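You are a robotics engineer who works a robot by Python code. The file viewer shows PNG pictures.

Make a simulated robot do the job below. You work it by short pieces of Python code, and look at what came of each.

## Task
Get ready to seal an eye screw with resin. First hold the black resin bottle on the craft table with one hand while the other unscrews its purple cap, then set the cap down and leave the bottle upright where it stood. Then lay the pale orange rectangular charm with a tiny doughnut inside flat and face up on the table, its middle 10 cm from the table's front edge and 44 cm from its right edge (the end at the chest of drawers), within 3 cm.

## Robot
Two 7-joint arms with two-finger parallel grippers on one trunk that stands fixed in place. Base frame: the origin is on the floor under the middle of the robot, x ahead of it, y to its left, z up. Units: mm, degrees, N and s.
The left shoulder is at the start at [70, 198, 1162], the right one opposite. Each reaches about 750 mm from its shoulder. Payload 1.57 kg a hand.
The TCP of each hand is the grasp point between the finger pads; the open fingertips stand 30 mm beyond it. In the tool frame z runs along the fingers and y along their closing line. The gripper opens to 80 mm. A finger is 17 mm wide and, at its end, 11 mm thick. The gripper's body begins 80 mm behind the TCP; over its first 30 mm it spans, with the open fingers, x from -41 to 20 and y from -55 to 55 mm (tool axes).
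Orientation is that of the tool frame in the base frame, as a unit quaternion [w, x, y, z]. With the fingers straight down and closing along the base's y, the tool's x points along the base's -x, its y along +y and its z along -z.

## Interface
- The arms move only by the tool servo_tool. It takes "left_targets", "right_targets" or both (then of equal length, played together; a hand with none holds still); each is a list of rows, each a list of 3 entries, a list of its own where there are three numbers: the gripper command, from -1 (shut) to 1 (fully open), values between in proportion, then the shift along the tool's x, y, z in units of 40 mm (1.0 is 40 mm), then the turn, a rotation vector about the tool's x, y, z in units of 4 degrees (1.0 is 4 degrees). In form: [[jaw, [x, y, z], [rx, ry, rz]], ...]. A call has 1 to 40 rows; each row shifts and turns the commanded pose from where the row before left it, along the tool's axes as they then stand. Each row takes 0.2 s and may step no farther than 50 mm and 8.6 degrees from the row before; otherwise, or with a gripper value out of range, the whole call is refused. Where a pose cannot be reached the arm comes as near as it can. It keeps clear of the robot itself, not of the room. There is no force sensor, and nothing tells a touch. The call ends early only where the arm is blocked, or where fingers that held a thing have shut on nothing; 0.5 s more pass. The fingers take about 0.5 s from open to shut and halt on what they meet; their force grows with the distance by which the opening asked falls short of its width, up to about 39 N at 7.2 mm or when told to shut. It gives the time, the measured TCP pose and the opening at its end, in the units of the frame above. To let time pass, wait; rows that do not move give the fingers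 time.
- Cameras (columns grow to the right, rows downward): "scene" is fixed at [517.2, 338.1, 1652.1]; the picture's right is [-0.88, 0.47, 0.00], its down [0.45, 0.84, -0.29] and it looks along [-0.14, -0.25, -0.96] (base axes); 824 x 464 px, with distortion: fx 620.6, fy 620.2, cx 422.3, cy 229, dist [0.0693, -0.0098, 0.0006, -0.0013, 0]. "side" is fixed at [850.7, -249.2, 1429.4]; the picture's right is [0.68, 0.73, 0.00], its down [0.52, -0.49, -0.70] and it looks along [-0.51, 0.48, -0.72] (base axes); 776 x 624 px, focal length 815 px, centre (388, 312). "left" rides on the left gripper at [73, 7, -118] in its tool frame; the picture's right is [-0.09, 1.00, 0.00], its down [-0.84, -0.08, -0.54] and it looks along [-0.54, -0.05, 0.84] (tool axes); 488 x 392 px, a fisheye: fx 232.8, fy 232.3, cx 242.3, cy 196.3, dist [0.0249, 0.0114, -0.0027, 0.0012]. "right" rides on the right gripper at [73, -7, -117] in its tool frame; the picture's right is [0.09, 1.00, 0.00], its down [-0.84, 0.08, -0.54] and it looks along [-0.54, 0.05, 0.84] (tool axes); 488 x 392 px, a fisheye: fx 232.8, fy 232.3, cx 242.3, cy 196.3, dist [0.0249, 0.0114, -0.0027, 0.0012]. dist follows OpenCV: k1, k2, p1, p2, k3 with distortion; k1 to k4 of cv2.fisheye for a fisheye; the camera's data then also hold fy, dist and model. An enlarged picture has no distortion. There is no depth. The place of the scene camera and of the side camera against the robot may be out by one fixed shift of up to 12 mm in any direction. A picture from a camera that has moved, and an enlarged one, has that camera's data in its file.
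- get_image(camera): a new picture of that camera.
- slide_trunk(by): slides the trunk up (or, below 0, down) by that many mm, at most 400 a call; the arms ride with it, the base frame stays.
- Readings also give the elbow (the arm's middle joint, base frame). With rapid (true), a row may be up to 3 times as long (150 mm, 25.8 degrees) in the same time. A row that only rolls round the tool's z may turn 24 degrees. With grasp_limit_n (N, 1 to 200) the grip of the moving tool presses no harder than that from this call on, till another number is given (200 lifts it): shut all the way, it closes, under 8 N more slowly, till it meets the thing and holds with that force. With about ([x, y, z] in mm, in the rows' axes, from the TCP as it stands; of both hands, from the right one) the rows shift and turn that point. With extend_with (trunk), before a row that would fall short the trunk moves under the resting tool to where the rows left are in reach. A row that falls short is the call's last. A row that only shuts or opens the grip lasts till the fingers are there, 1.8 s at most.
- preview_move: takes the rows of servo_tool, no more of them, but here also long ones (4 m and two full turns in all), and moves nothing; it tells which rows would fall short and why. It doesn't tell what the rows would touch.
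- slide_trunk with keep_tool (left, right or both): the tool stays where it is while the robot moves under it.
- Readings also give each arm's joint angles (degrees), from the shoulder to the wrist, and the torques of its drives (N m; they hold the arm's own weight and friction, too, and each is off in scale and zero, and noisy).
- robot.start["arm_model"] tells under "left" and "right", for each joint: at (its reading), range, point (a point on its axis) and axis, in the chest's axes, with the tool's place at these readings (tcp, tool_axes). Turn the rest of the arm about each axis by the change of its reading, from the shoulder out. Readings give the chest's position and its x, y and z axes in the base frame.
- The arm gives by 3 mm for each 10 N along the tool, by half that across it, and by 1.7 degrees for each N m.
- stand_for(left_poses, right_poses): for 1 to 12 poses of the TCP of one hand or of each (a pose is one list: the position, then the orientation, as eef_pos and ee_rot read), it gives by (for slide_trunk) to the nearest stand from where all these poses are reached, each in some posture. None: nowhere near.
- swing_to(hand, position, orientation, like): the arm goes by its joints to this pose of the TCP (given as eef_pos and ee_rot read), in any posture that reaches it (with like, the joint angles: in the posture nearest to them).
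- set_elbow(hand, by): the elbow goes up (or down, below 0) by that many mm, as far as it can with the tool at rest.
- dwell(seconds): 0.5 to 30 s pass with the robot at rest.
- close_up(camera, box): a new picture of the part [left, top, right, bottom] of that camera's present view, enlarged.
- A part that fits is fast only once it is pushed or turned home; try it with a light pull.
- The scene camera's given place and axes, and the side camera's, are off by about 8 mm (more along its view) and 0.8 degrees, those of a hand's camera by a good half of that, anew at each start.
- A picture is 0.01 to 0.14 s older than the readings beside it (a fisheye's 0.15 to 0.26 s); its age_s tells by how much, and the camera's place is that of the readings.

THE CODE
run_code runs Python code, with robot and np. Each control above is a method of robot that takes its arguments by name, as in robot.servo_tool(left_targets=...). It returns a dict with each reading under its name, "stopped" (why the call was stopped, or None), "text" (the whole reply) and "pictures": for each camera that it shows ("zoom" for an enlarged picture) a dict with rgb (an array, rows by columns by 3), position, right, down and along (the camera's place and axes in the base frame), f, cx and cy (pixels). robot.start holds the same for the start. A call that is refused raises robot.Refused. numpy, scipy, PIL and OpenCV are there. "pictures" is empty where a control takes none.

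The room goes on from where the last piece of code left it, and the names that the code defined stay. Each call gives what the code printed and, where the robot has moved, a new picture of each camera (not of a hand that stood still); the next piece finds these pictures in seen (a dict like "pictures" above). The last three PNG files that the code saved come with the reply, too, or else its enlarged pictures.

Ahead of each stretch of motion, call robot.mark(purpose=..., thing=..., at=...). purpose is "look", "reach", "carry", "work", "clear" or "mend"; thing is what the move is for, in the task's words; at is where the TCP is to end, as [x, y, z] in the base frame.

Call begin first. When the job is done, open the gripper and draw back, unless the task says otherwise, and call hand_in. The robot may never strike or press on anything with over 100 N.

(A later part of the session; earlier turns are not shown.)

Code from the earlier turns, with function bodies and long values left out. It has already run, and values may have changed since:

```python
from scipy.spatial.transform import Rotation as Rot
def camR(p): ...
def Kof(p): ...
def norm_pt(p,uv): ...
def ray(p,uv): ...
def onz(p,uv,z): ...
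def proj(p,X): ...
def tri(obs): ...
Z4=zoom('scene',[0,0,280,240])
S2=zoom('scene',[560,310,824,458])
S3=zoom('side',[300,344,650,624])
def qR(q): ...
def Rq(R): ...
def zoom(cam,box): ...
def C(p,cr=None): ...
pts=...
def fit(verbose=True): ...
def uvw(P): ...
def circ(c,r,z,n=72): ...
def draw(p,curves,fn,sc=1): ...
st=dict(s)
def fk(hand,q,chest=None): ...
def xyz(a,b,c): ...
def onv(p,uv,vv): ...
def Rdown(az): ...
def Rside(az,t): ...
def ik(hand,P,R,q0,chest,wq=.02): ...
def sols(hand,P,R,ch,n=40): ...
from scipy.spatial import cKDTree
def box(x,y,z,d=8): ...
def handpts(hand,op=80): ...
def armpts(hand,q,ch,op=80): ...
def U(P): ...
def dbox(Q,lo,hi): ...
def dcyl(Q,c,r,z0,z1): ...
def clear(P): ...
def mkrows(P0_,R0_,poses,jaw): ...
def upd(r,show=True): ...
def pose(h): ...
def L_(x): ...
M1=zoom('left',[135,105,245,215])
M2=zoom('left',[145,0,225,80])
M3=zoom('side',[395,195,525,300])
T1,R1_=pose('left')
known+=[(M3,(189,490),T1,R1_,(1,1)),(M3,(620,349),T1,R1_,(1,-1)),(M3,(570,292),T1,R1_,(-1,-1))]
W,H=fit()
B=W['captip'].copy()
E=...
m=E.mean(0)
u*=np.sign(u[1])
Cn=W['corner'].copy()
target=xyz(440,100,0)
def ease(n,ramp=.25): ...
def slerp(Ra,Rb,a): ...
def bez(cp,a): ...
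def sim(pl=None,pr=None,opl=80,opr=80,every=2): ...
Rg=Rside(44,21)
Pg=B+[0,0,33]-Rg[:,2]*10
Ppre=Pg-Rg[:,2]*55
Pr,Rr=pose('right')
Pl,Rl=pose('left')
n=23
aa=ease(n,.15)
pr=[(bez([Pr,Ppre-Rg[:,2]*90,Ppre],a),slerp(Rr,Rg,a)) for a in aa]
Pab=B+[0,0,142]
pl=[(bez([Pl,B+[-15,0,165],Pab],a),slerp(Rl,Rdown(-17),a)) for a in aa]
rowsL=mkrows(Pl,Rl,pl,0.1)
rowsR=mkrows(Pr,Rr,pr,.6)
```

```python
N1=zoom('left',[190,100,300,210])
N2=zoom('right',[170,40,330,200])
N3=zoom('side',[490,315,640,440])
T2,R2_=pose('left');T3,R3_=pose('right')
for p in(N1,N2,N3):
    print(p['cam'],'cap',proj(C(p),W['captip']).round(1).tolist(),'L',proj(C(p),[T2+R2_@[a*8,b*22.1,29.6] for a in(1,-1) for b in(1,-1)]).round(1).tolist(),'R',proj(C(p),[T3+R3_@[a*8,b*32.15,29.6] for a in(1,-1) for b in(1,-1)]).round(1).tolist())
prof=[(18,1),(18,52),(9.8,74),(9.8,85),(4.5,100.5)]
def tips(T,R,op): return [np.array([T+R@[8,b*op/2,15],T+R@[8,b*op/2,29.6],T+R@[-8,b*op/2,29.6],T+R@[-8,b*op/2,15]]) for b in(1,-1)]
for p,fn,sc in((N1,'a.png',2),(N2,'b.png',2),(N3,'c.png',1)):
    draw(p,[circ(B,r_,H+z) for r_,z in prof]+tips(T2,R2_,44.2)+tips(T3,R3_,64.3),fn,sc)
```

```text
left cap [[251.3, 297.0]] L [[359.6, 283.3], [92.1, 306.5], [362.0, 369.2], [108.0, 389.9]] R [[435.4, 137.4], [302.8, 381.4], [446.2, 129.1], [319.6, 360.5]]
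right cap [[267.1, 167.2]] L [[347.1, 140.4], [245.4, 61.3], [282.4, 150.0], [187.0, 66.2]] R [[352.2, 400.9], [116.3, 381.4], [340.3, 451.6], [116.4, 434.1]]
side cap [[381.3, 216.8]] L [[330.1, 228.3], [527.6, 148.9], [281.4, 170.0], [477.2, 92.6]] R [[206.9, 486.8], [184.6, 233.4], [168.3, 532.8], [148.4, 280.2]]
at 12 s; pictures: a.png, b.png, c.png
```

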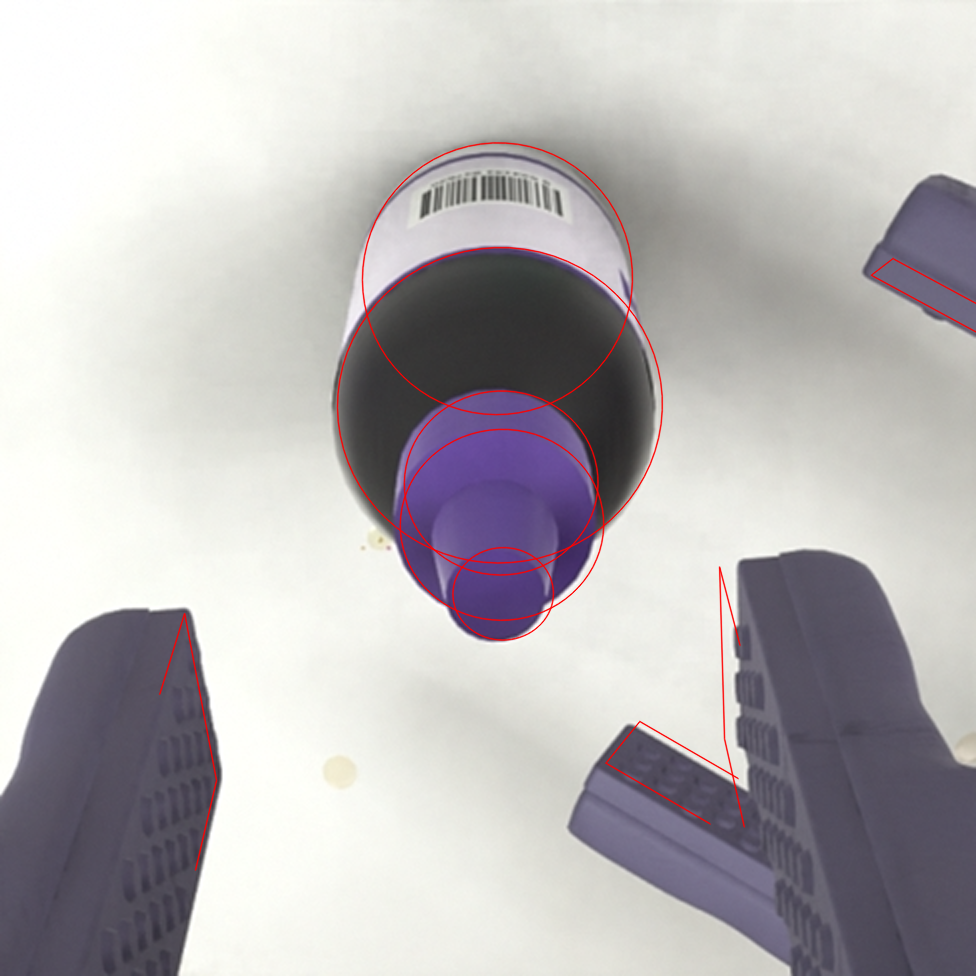

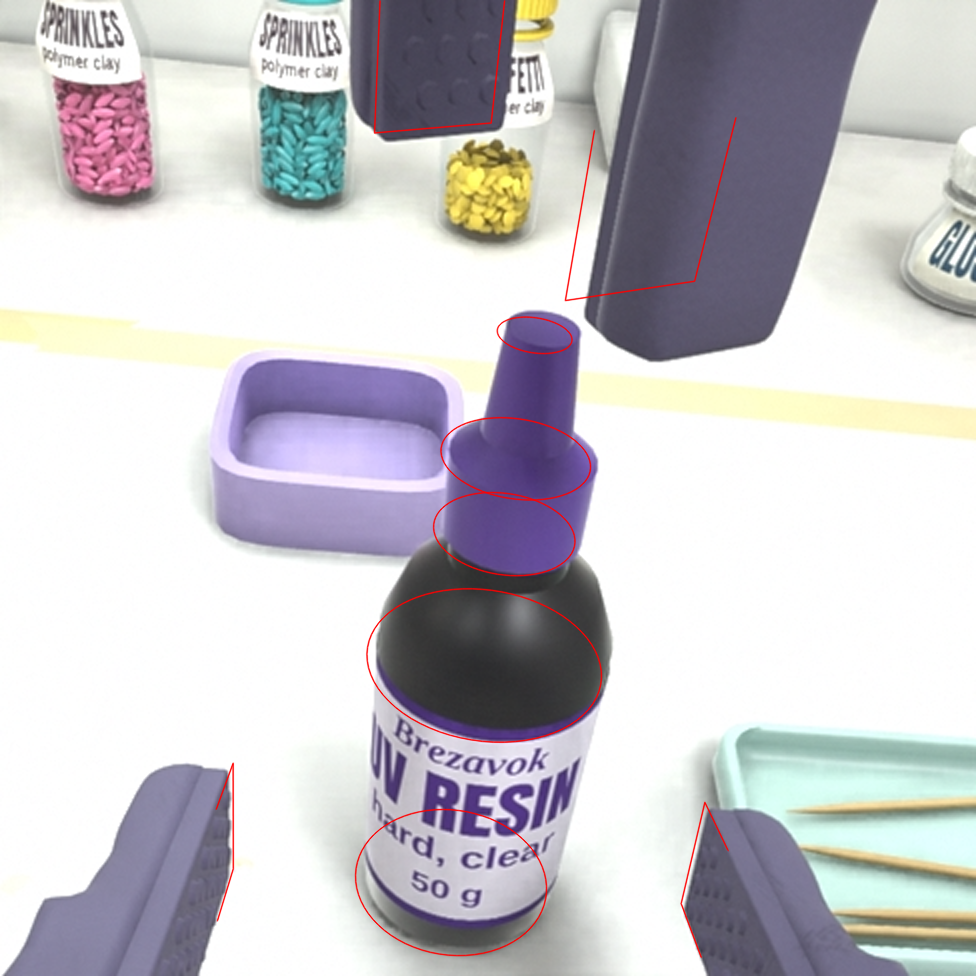

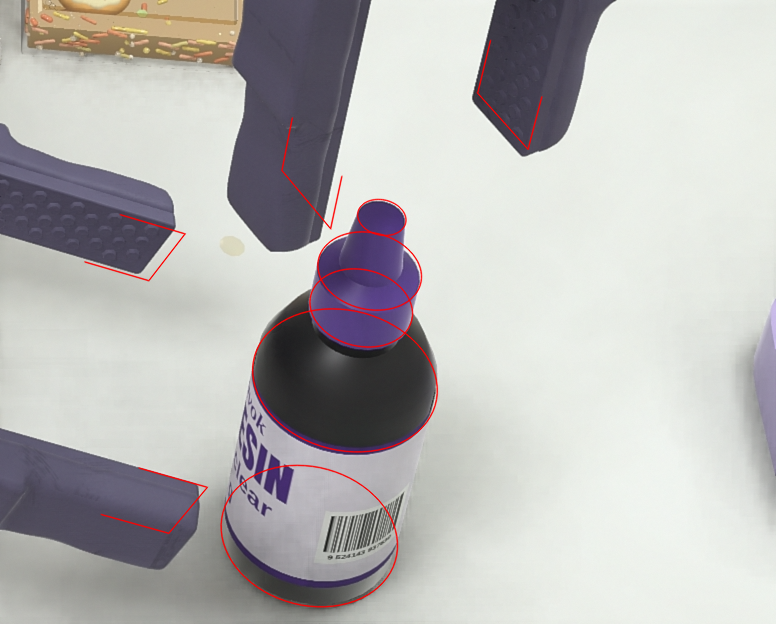

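```python
Pr,Rr=pose('right');d=Rr.T@(Pg-Pr);print(d)
d=d+[0,.6,1.0]
ws=np.diff(np.r_[0,ease(5,.35)])
rows=[[.6,L_(d*w_/40),[0,0,0]] for w_ in ws]
robot.mark(purpose='reach',thing='black resin bottle',at=L_(Pr+Rr@d))
r=upd(robot.servo_tool(right_targets=rows+[[-1,[0,0,0],[0,0,0]]],grasp_limit_n=25))
N1=zoom('left',[190,100,300,210])
N2=zoom('right',[170,20,350,200])
N3=zoom('side',[490,315,640,440])
T2,R2_=pose('left');T3,R3_=pose('right')
for p,fn,sc in((N1,'a.png',2),(N2,'b.png',2),(N3,'c.png',1)):
    draw(p,[circ(B,r_,H+z) for r_,z in prof]+tips(T2,R2_,st['left_grip_width'])+tips(T3,R3_,st['right_grip_width']),fn,sc)
```

```text
[-1.79  2.04 54.74]
clock: 15.4
left_eef_pos: [588.2, 220.3, 892.8]
left_ee_rot: [-0.001, 0.989, -0.148, 0.0]
left_grip_width: 44.2
left_joint angles: [99.4, 28.3, -91.7, 59.7, 95.5, -96.5, -165.5]
left_joint torques: [12.28, 0.24, 4.45, -1.06, -1.02, 0.07, -0.02]
left_elbow: [303.4, 293.7, 1070.2]
right_eef_pos: [581.1, 208.1, 783.8]
right_ee_rot: [-0.212, 0.764, 0.31, 0.525]
right_grip_width: 34.0
right_joint angles: [58.1, -0.3, -69.1, 56.9, -148.9, 20.4, 22.7]
right_joint torques: [11.09, -3.63, 4.8, 4.92, 0.41, -0.66, -0.15]
right_elbow: [286.8, -169.7, 906.8]
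right joints allow a turn about the tool's z of: [90.0, -260.0]
trunk travel left (down, up): [-606.0, 334.0]
chest position: [3.1, 2.0, 1031.4]
chest axes: [[1.0, 0.0, -0.0034], [0.0, 1.0, -0.0008], [0.0034, 0.0008, 1.0]]
at 15 s; pictures: scene, right, side, a.png, b.png, c.png
```

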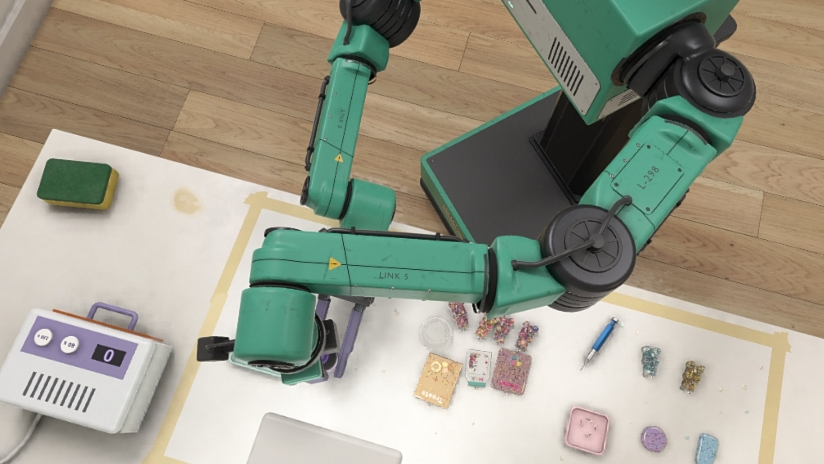

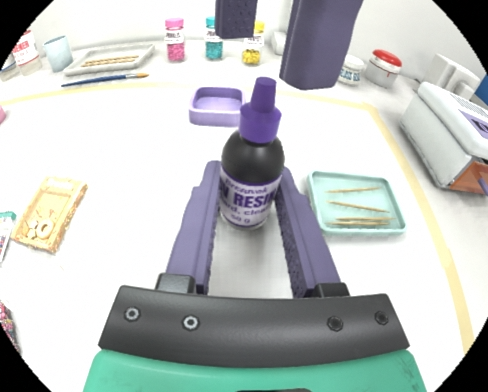

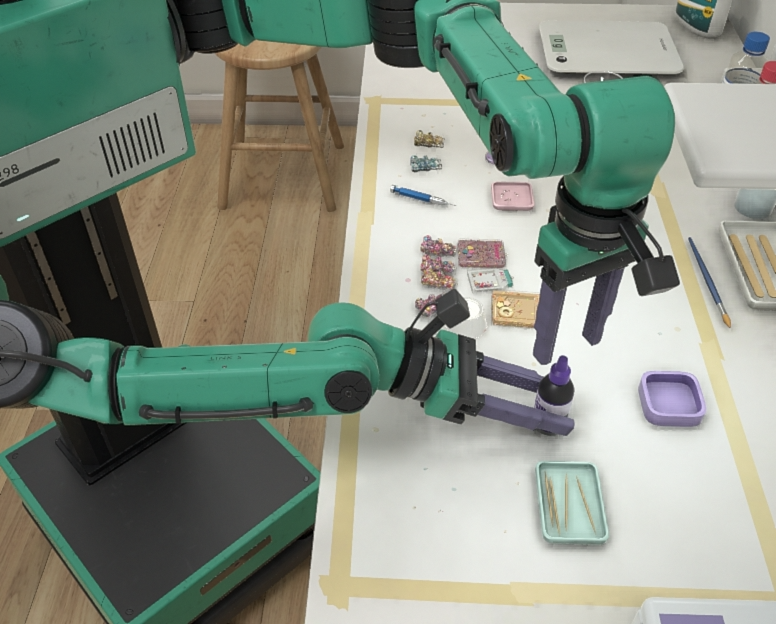

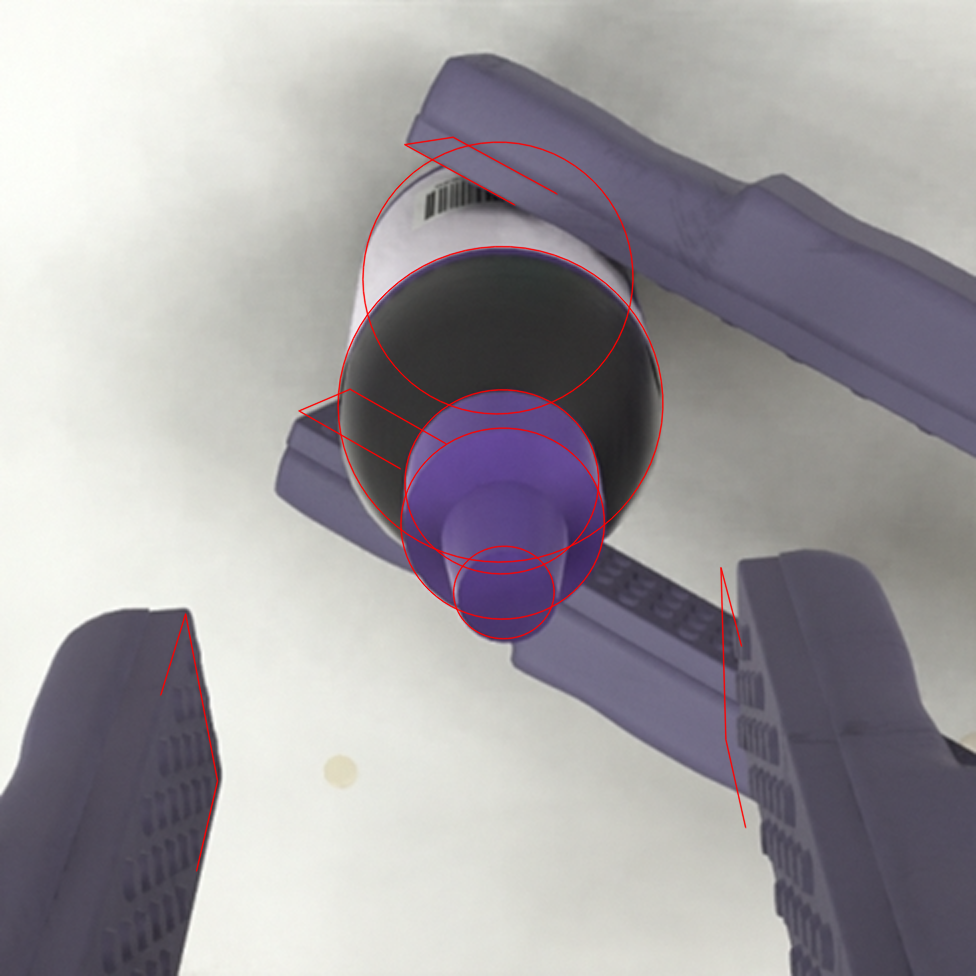

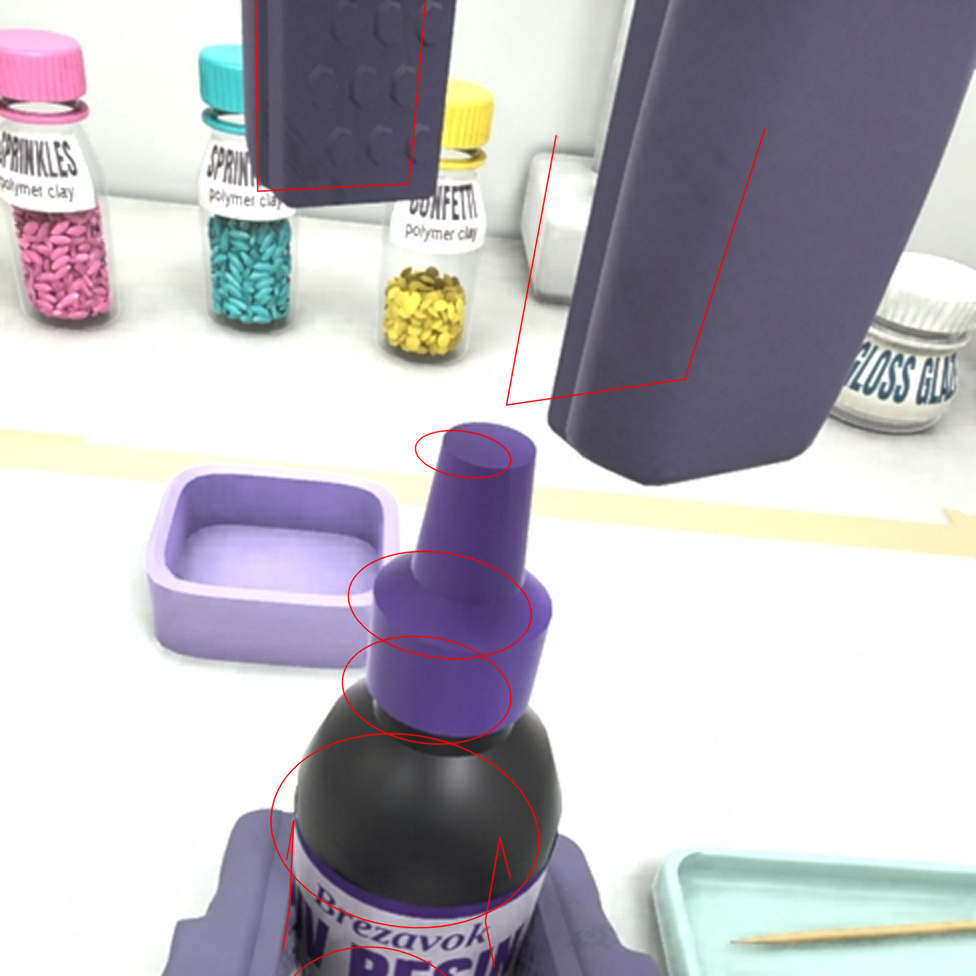

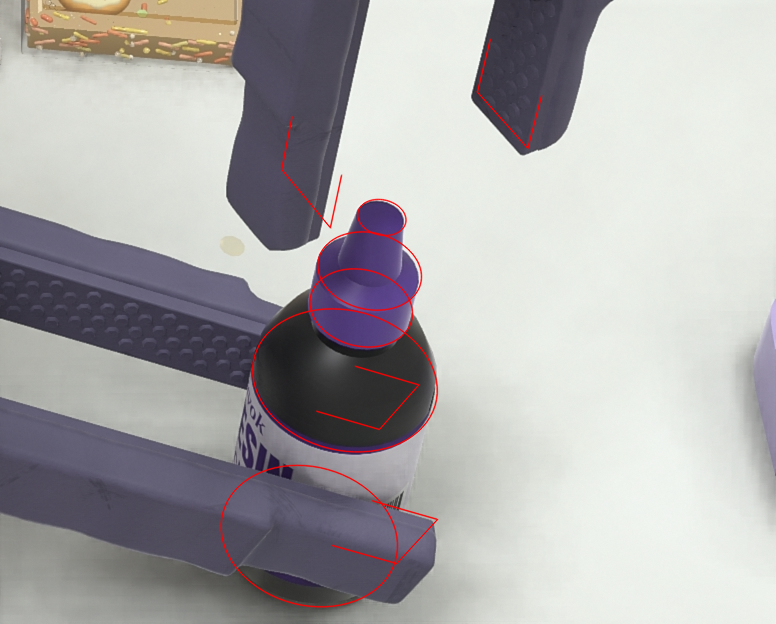

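```python
h2=lambda a,b:(a/2,b/2)
# tie the right camera to the cap tip first
Xc,e=tri([(C(N1),h2(507,597)),(C(N3),(379,218))]);print(Xc,e)
c2=C(N2);o,dd=ray(c2,h2(490,446));c2['position']=o+((Xc-o)-dd*((Xc-o)@dd))
fa,e1=tri([(C(N1),h2(188,609)),(c2,h2(434,199)),(C(N3),(522,155))])
fb,e2=tri([(C(N1),h2(221,778)),(c2,h2(285,206)),(C(N3),(471,98))])
fc,e3=tri([(C(N1),h2(738,562)),(C(N3),(319,238))])
fd,e4=tri([(C(N1),h2(742,735)),(c2,h2(548,423))])
for f_,e in((fa,e1),(fb,e2),(fc,e3),(fd,e4)): print(R2_.T@(f_-T2),e)
mid=(fa+fb+fc+fd)/4;print('cap tip from fingertip middle, tool axes',R2_.T@(Xc-mid))
```

```text
[587.97 216.13 849.6 ] [0.18 0.18]
[  7.53 -21.95  31.96] [0.37 0.29 0.18]
[ -8.66 -21.83  31.79] [0.43 0.34 0.16]
[ 7.34 23.74 32.25] [0.19 0.19]
[-8.7  23.73 31.37] [0.02 0.02]
cap tip from fingertip middle, tool axes [ 1.63  3.22 11.35]
at 15 s; pictures: none, as the robot has not moved
```

```python
Pl,Rl=pose('left');d=np.array([1.4,3.3,36.1])
ws=np.diff(np.r_[0,ease(4,.35)]);wl=[.5,.5,0,0]
rows=[[.1,L_(np.r_[d[:2]*a,d[2]*w_]/40),[0,0,0]] for w_,a in zip(ws,wl)]
robot.mark(purpose='reach',thing='purple cap',at=L_(Pl+Rl@d))
r=upd(robot.servo_tool(left_targets=rows))
N1=zoom('left',[195,125,305,235])
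N2=zoom('right',[170,30,350,210])
N3=zoom('side',[490,315,640,440])
```

```text
clock: 16.7
left_eef_pos: [590.2, 214.1, 856.1]
left_ee_rot: [-0.001, 0.989, -0.148, 0.0]
left_grip_width: 44.2
left_joint angles: [96.7, 28.9, -94.4, 61.6, 95.4, -91.7, -164.4]
left_joint torques: [12.71, 0.5, 4.69, -0.49, -1.01, 0.1, 0.03]
left_elbow: [300.5, 293.7, 1056.2]
right_eef_pos: [581.3, 207.8, 783.7]
right_ee_rot: [-0.212, 0.763, 0.31, 0.526]
right_grip_width: 34.0
right_joint angles: [58.1, -0.2, -69.1, 56.9, -148.9, 20.3, 22.7]
right_joint torques: [11.36, -4.31, 4.53, 5.02, 0.51, -0.57, -0.2]
right_elbow: [286.8, -169.7, 906.8]
left joints allow a turn about the tool's z of: [0.0, -340.0]
trunk travel left (down, up): [-606.0, 334.0]
chest position: [3.2, 2.0, 1031.6]
chest axes: [[1.0, 0.0, -0.0034], [0.0, 1.0, -0.0009], [0.0034, 0.0009, 1.0]]
at 17 s; pictures: scene, left, side, 051_zoom.png, 052_zoom.png, 053_zoom.png
```

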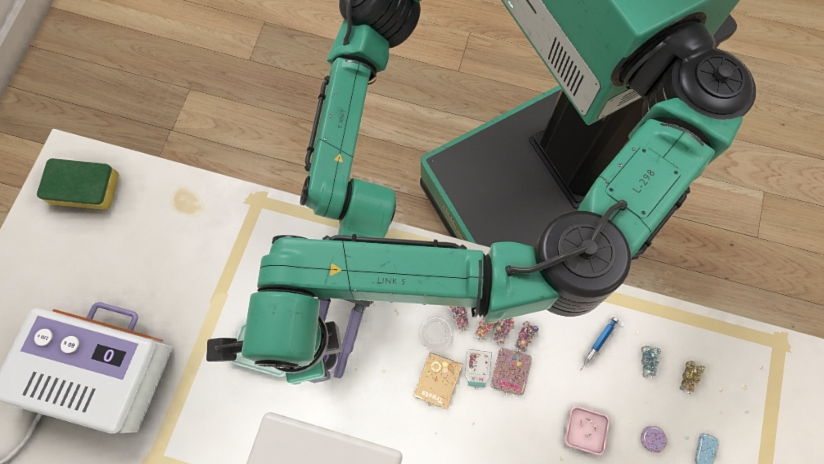

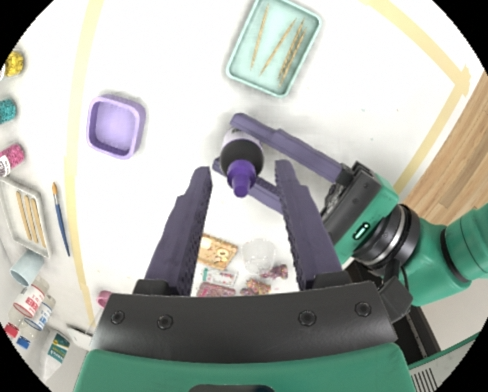

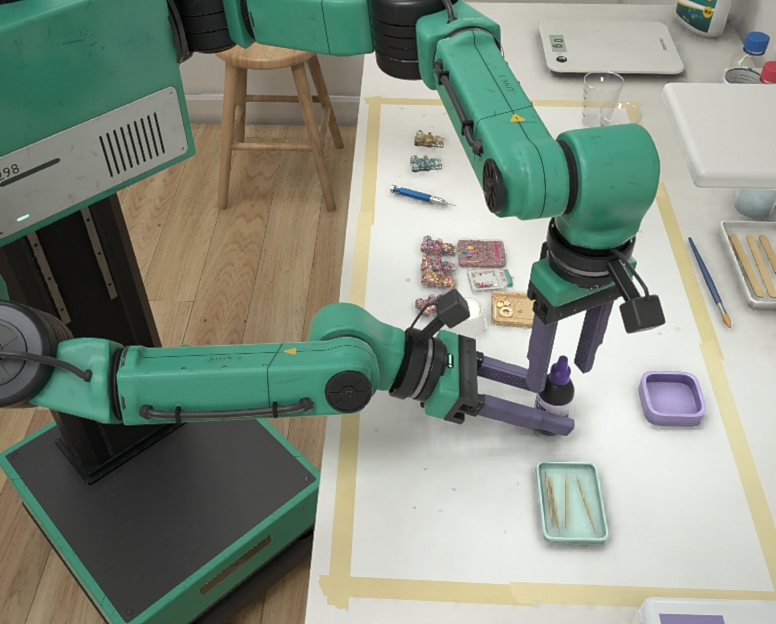

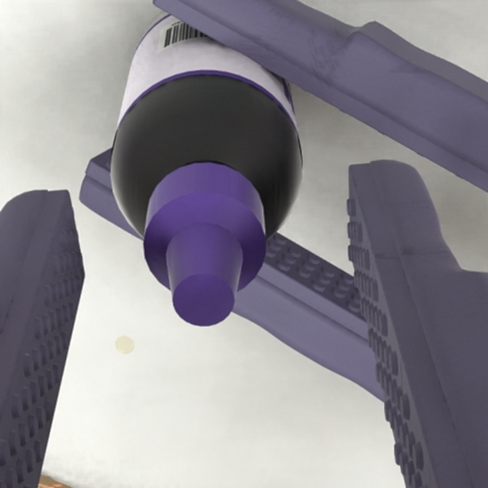

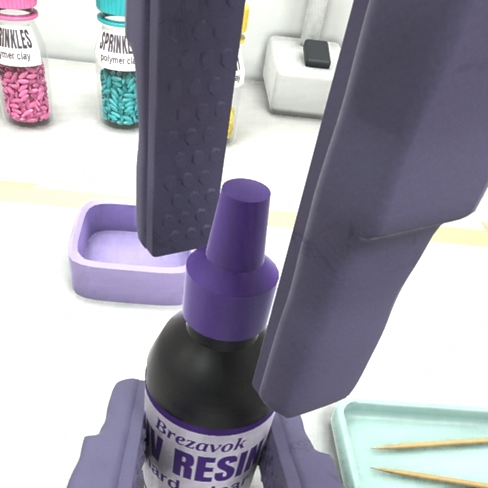

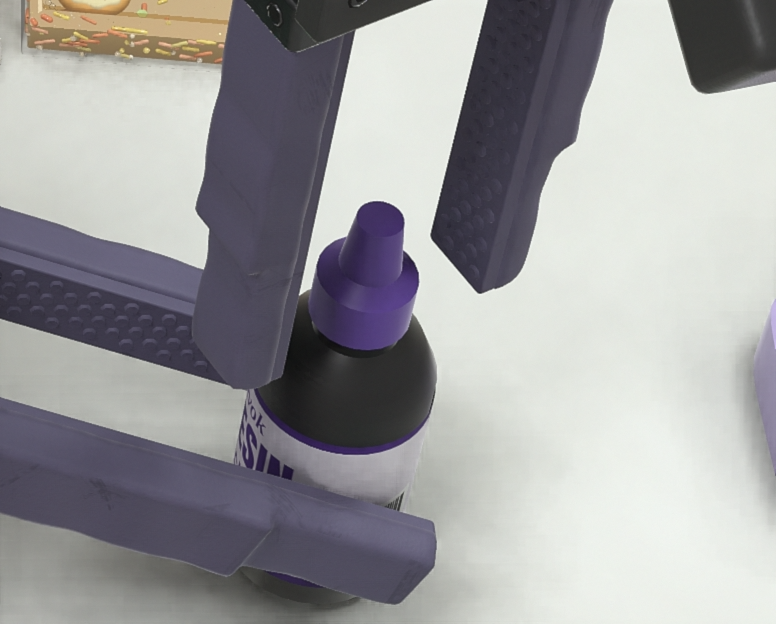

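```python
T2,R2_=pose('left')
Xc,e=tri([(C(N1),(203.5,300)),(C(N3),(379,218))]);print(Xc,e)
c2=C(N2);o,dd=ray(c2,(246,191));c2['position']=o+((Xc-o)-dd*((Xc-o)@dd))
fa,e1=tri([(C(N1),(68,190)),(C(N3),(481,294))])
fb,e2=tri([(C(N1),(85,275)),(c2,(154,255)),(C(N3),(430,236))])
fc,e3=tri([(C(N1),(349,166)),(C(N3),(283,376))])
fd,e4=tri([(C(N1),(351,254)),(c2,(252,385))])
for f_,e in((fa,e1),(fb,e2),(fc,e3),(fd,e4)): print(R2_.T@(f_-T2),e)
mid=(fa+fb+fc+fd)/4;print('cap tip from fingertip middle, tool axes',R2_.T@(Xc-mid))
pl=[(T2+[0,0,a/330*3],Rdown(-17+a)) for a in np.arange(15,331,15)]
sim(pl,None,20,34)
```

```text
[588.89 215.69 849.6 ] [0.68 0.68]
[  7.46 -22.41  29.63] [0.31 0.31]
[ -9.06 -22.43  30.06] [0.69 0.19 0.57]
[ 7.14 22.74 30.28] [0.34 0.34]
[-9.08 22.48 30.97] [0.35 0.35]
cap tip from fingertip middle, tool axes [ -0.83  -1.22 -23.73]
1 hands 28 | left [97, 29, -95, 61, 96, -91, -135] e0.0 [31, 0, 77, 69, 165]
3 hands 31 | left [98, 29, -96, 61, 97, -91, -105] e0.0 [32, 0, 77, 70, 166]
5 hands 28 | left [98, 29, -97, 61, 98, -91, -75] e0.0 [32, 0, 77, 70, 164]
7 hands 27 | left [99, 29, -98, 61, 98, -90, -45] e0.0 [31, 0, 78, 71, 174]
9 hands 28 | left [99, 28, -99, 61, 99, -90, -15] e0.0 [31, 0, 78, 76, 177]
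11 hands 27 | left [100, 28, -100, 61, 100, -89, 15] e0.0 [31, 0, 78, 72, 175]
13 hands 29 | left [101, 28, -102, 61, 101, -89, 45] e0.0 [31, 0, 78, 71, 166]
15 hands 33 | left [102, 28, -103, 61, 103, -88, 75] e0.0 [31, 0, 79, 71, 167]
17 hands 30 | left [102, 28, -105, 61, 104, -88, 105] e0.0 [31, 0, 79, 71, 165]
19 hands 28 | left [103, 27, -107, 61, 105, -87, 134] e0.0 [31, 0, 79, 73, 161]
21 hands 30 | left [104, 27, -109, 61, 107, -86, 164] e0.0 [31, 0, 79, 77, 150]
at 17 s; pictures: none, as the robot has not moved
```

```python
Z3_=[0,0,0]
robot.mark(purpose='work',thing='purple cap: unscrew',at=L_(T2))
rows=[[-.2,L_(np.array([-.9,-.9,.7])/40),Z3_],[-1,Z3_,Z3_]]+[[-1,[0,0,-a/360*2.5/40],[0,0,-a/4]] for a in(5,10,15,15)]
r=upd(robot.servo_tool(left_targets=rows))
N1b=zoom('left',[195,125,305,235])
N2b=zoom('right',[170,50,350,230])
N3b=zoom('side',[490,315,640,440])
```

```text
clock: 18.9
left_eef_pos: [590.1, 215.7, 855.7]
left_ee_rot: [-0.002, 0.97, 0.245, 0.004]
left_grip_width: 19.8
left_joint angles: [96.7, 29.7, -94.4, 63.0, 95.1, -91.3, -118.5]
left_joint torques: [11.25, 0.21, 4.16, -0.32, -0.16, 0.08, 0.03]
left_elbow: [301.6, 297.2, 1056.9]
right_eef_pos: [580.7, 207.6, 783.8]
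right_ee_rot: [-0.213, 0.763, 0.31, 0.525]
right_grip_width: 34.0
right_joint angles: [58.0, -0.2, -69.1, 56.9, -148.8, 20.2, 22.7]
right_joint torques: [11.68, -4.0, 5.13, 5.37, 0.49, -0.91, -0.26]
right_elbow: [287.2, -170.0, 909.3]
left joints allow a turn about the tool's z of: [50.0, -290.0]
trunk travel left (down, up): [-606.0, 334.0]
chest position: [2.9, 0.3, 1032.5]
chest axes: [[1.0, 0.0, -0.003], [0.0, 1.0, -0.0008], [0.003, 0.0008, 1.0]]
at 19 s; pictures: scene, left, side, 056_zoom.png, 057_zoom.png, 058_zoom.png
```

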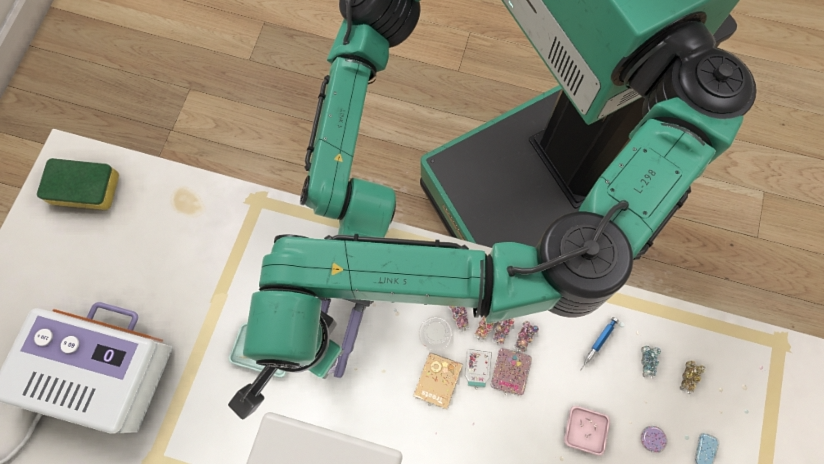

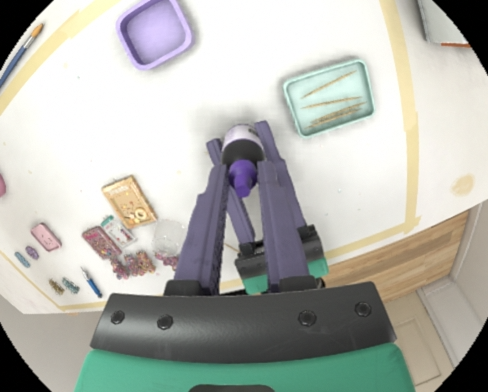

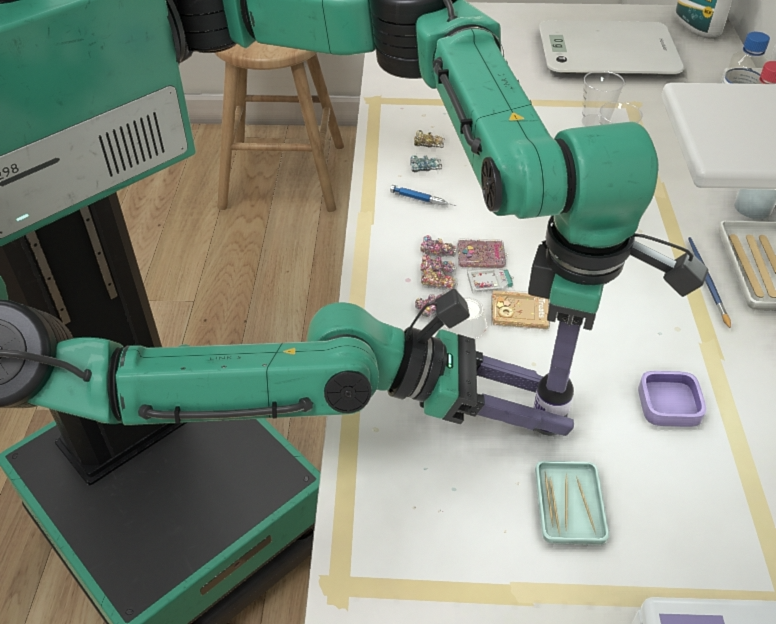

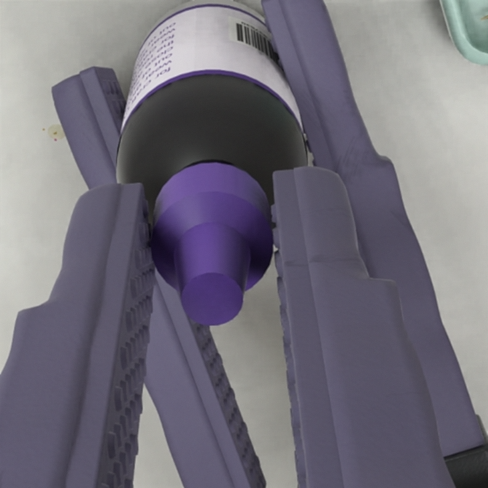

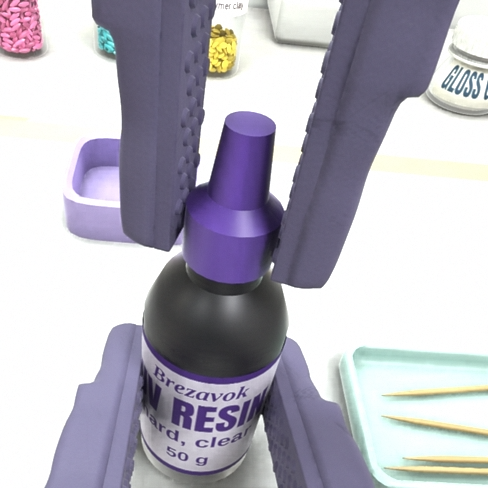

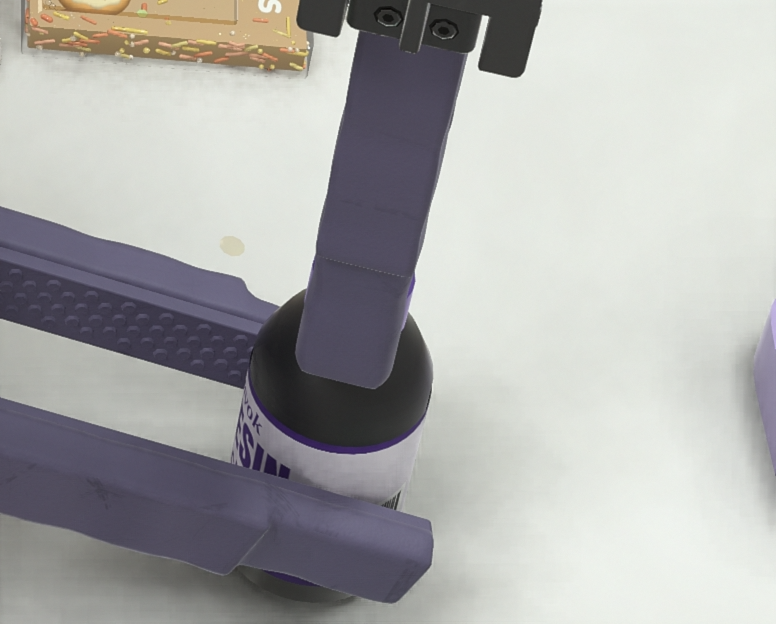

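```python
def zon(p,uv):
    o,d=ray(C(p),uv);t=((B-o)[:2]@d[:2])/(d[:2]@d[:2]);return o[2]+t*d[2]-H
print('cap tip z',zon(N2,(246,191)),zon(N2b,(250,124)))
steps=[12]+[22]*12+[8]
print(sum(steps))
rows=[[-1,[0,0,-a/360*3/40],[0,0,-a/4]] for a in steps]
r=upd(robot.servo_tool(left_targets=rows))
N1c=zoom('left',[195,125,305,235])
N2c=zoom('right',[170,50,350,230])
N3c=zoom('side',[490,315,640,440])
```

```text
cap tip z 101.53604420917702 101.27758125816842
284
clock: 22.0
left_eef_pos: [589.6, 215.6, 858.5]
left_ee_rot: [-0.001, 0.914, -0.406, 0.002]
left_grip_width: 19.8
left_joint angles: [102.9, 28.3, -105.4, 62.1, 104.1, -87.0, 164.0]
left_joint torques: [12.49, 0.61, 4.46, -1.0, -0.32, -0.04, 0.0]
left_elbow: [296.5, 291.4, 1078.3]
right_eef_pos: [580.9, 207.6, 783.8]
right_ee_rot: [-0.212, 0.764, 0.31, 0.525]
right_grip_width: 34.0
right_joint angles: [57.9, -0.1, -69.0, 57.1, -149.1, 20.3, 22.7]
right_joint torques: [11.83, -3.72, 5.24, 5.19, 0.36, -0.82, -0.2]
right_elbow: [286.7, -174.2, 909.3]
left joints allow a turn about the tool's z of: [330.0, -10.0]
trunk travel left (down, up): [-606.0, 334.0]
chest position: [3.3, 0.5, 1032.3]
chest axes: [[1.0, 0.0, -0.0034], [0.0, 1.0, -0.0009], [0.0034, 0.0009, 1.0]]
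at 22 s; pictures: scene, left, side, 061_zoom.png, 062_zoom.png, 063_zoom.png
```

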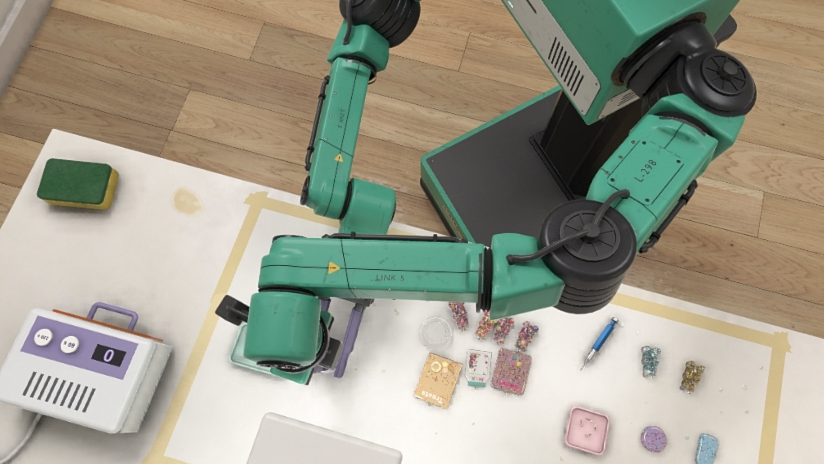

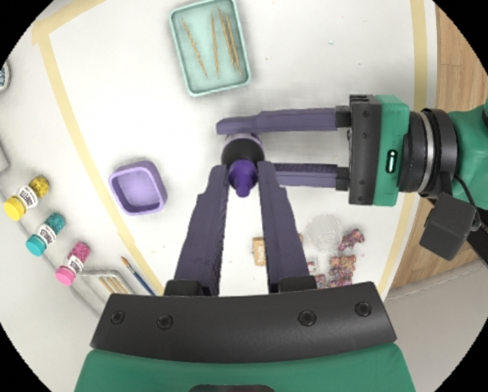

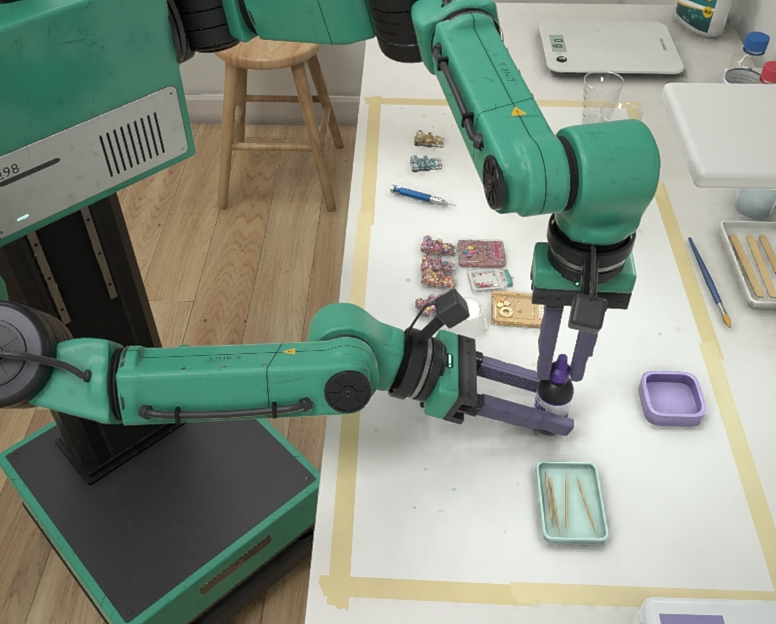

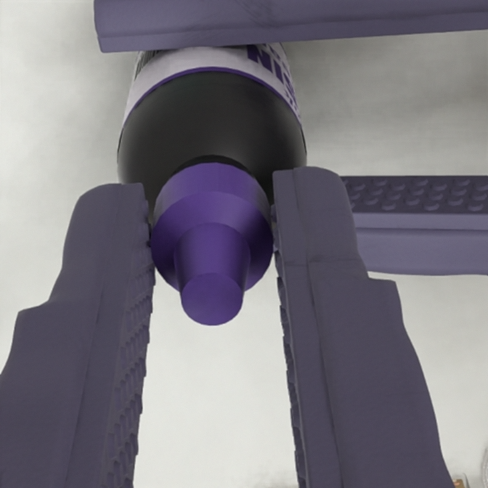

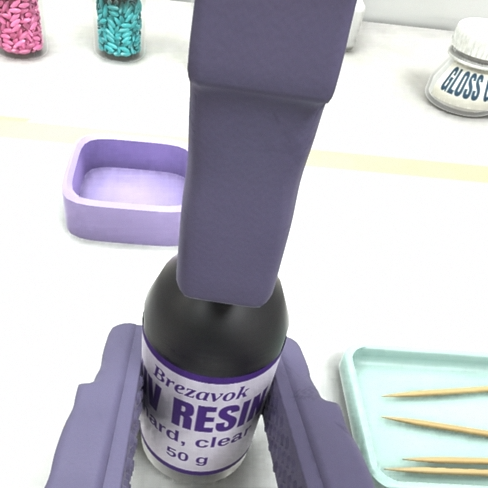

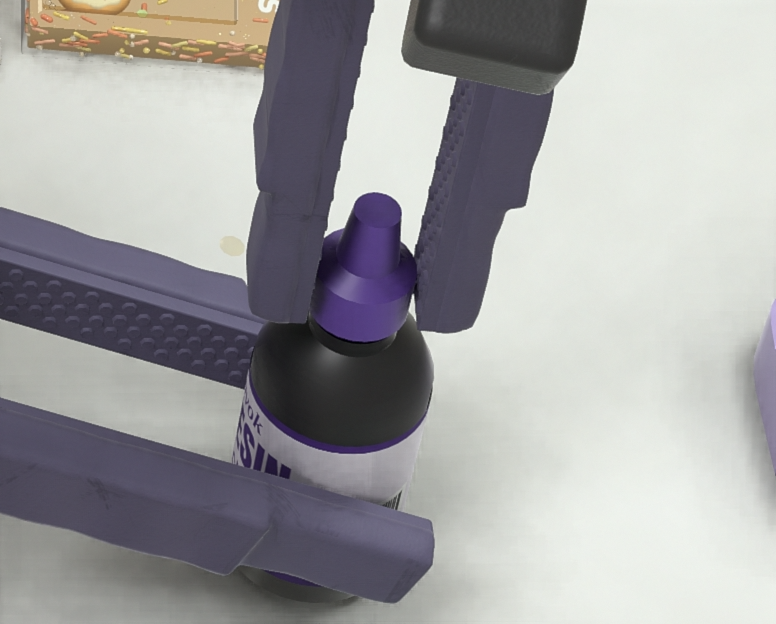

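```python
Pl,Rl=pose('left')
robot.mark(purpose='work',thing='purple cap: lift off',at=L_(Pl+[0,0,3]))
r=upd(robot.servo_tool(left_targets=[[-1,[0,0,-1.5/40],Z3_]]*2))
N2d=zoom('right',[170,50,350,230])
N3d=zoom('side',[490,315,640,440])
```

```text
clock: 22.7
left_eef_pos: [590.4, 214.9, 859.8]
left_ee_rot: [-0.001, 0.913, -0.408, 0.003]
left_grip_width: 19.8
left_joint angles: [104.5, 27.9, -107.8, 61.9, 106.2, -86.2, 163.5]
left_joint torques: [13.9, -0.16, 4.9, -2.1, -0.78, -0.5, 0.0]
left_elbow: [297.9, 290.2, 1081.4]
right_eef_pos: [580.8, 206.9, 785.3]
right_ee_rot: [-0.211, 0.763, 0.309, 0.527]
right_grip_width: 34.0
right_joint angles: [58.1, 0.0, -68.9, 57.5, -149.1, 20.6, 22.7]
right_joint torques: [11.37, -2.38, 4.0, 3.37, 0.35, -0.14, -0.18]
right_elbow: [287.5, -170.9, 908.1]
left joints allow a turn about the tool's z of: [330.0, -10.0]
trunk travel left (down, up): [-606.0, 334.0]
chest position: [2.4, 0.6, 1030.9]
chest axes: [[1.0, 0.0, -0.0035], [0.0, 1.0, -0.0008], [0.0035, 0.0008, 1.0]]
at 23 s; pictures: scene, side, 066_zoom.png, 067_zoom.png
```

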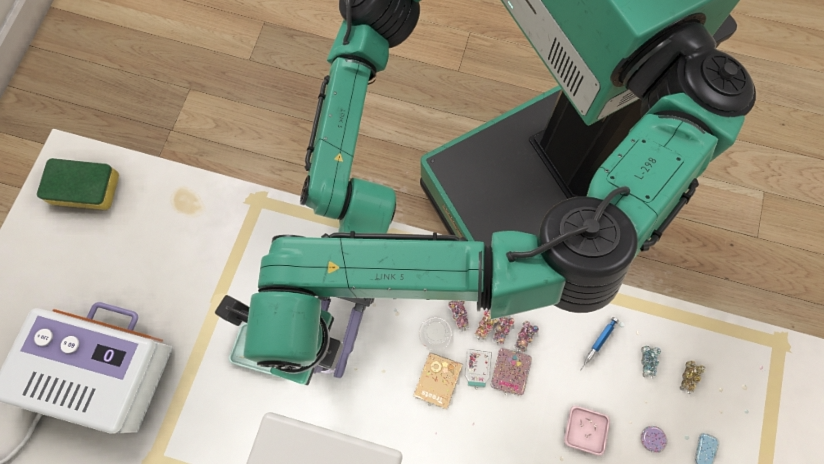

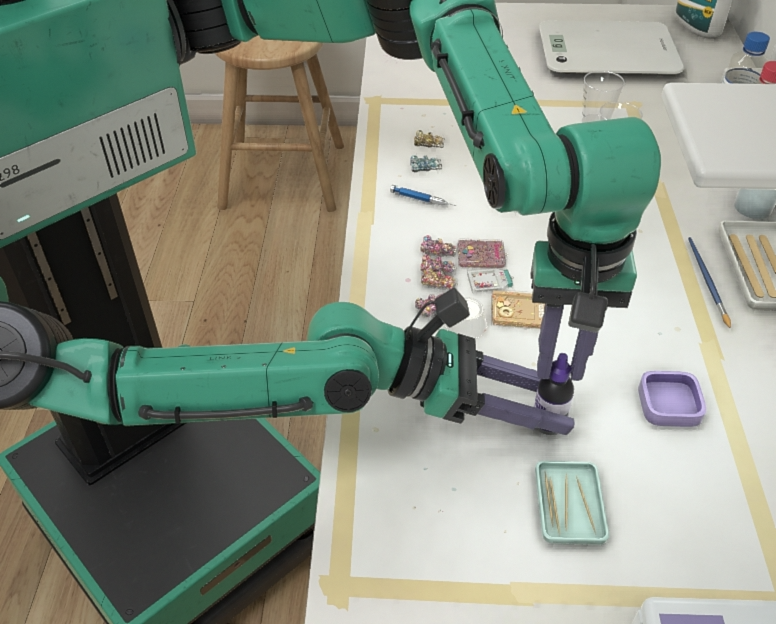

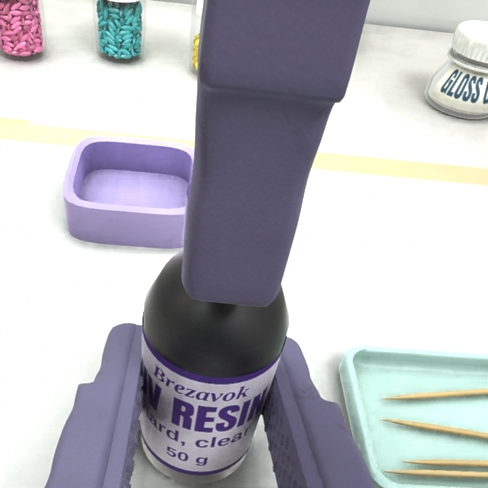

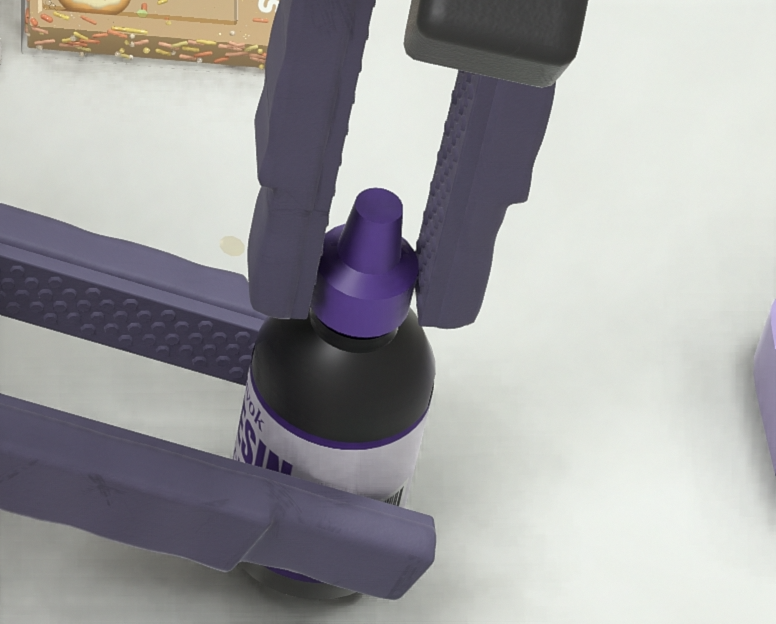

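```python
robot.mark(purpose='work',thing='purple cap: unscrew',at=L_(Pl+[0,0,4]))
back=[12]+[23.5]*13+[11.5];print(sum(back))
rows=[[-1,[0,0,3.2/40],Z3_],[-.15,Z3_,Z3_]]+[[-.15,Z3_,[0,0,a/4]] for a in back]+[[-1,Z3_,Z3_]]
steps=[10]+[22]*10+[8]
rows+=[[-1,[0,0,-(a/360*2.8+1.5*a/238)/40],[0,0,-a/4]] for a in steps]
r=upd(robot.servo_tool(left_targets=rows))
N1e=zoom('left',[195,125,305,235])
N2e=zoom('right',[170,50,350,230])
N3e=zoom('side',[490,315,640,440])
```

```text
329.0
clock: 30.5
left_eef_pos: [589.4, 215.5, 862.4]
left_ee_rot: [0.002, -0.35, 0.937, -0.002]
left_grip_width: 18.8
left_joint angles: [100.7, 29.4, -100.4, 62.8, 100.4, -89.2, 73.6]
left_joint torques: [10.84, 0.15, 4.04, -1.12, -0.62, -0.24, -0.01]
left_elbow: [300.1, 296.1, 1069.0]
right_eef_pos: [582.3, 207.1, 785.5]
right_ee_rot: [-0.211, 0.764, 0.31, 0.525]
right_grip_width: 34.0
right_joint angles: [58.1, -0.1, -69.1, 57.1, -148.7, 20.4, 22.6]
right_joint torques: [12.49, -4.29, 4.73, 4.61, 0.49, -0.76, -0.23]
right_elbow: [286.0, -173.4, 908.4]
left joints allow a turn about the tool's z of: [240.0, -100.0]
trunk travel left (down, up): [-606.0, 334.0]
chest position: [3.1, -0.0, 1030.9]
chest axes: [[1.0, 0.0, -0.0031], [0.0, 1.0, -0.0009], [0.0031, 0.0009, 1.0]]
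at 30 s; pictures: scene, left, side, 070_zoom.png, 071_zoom.png, 072_zoom.png
```

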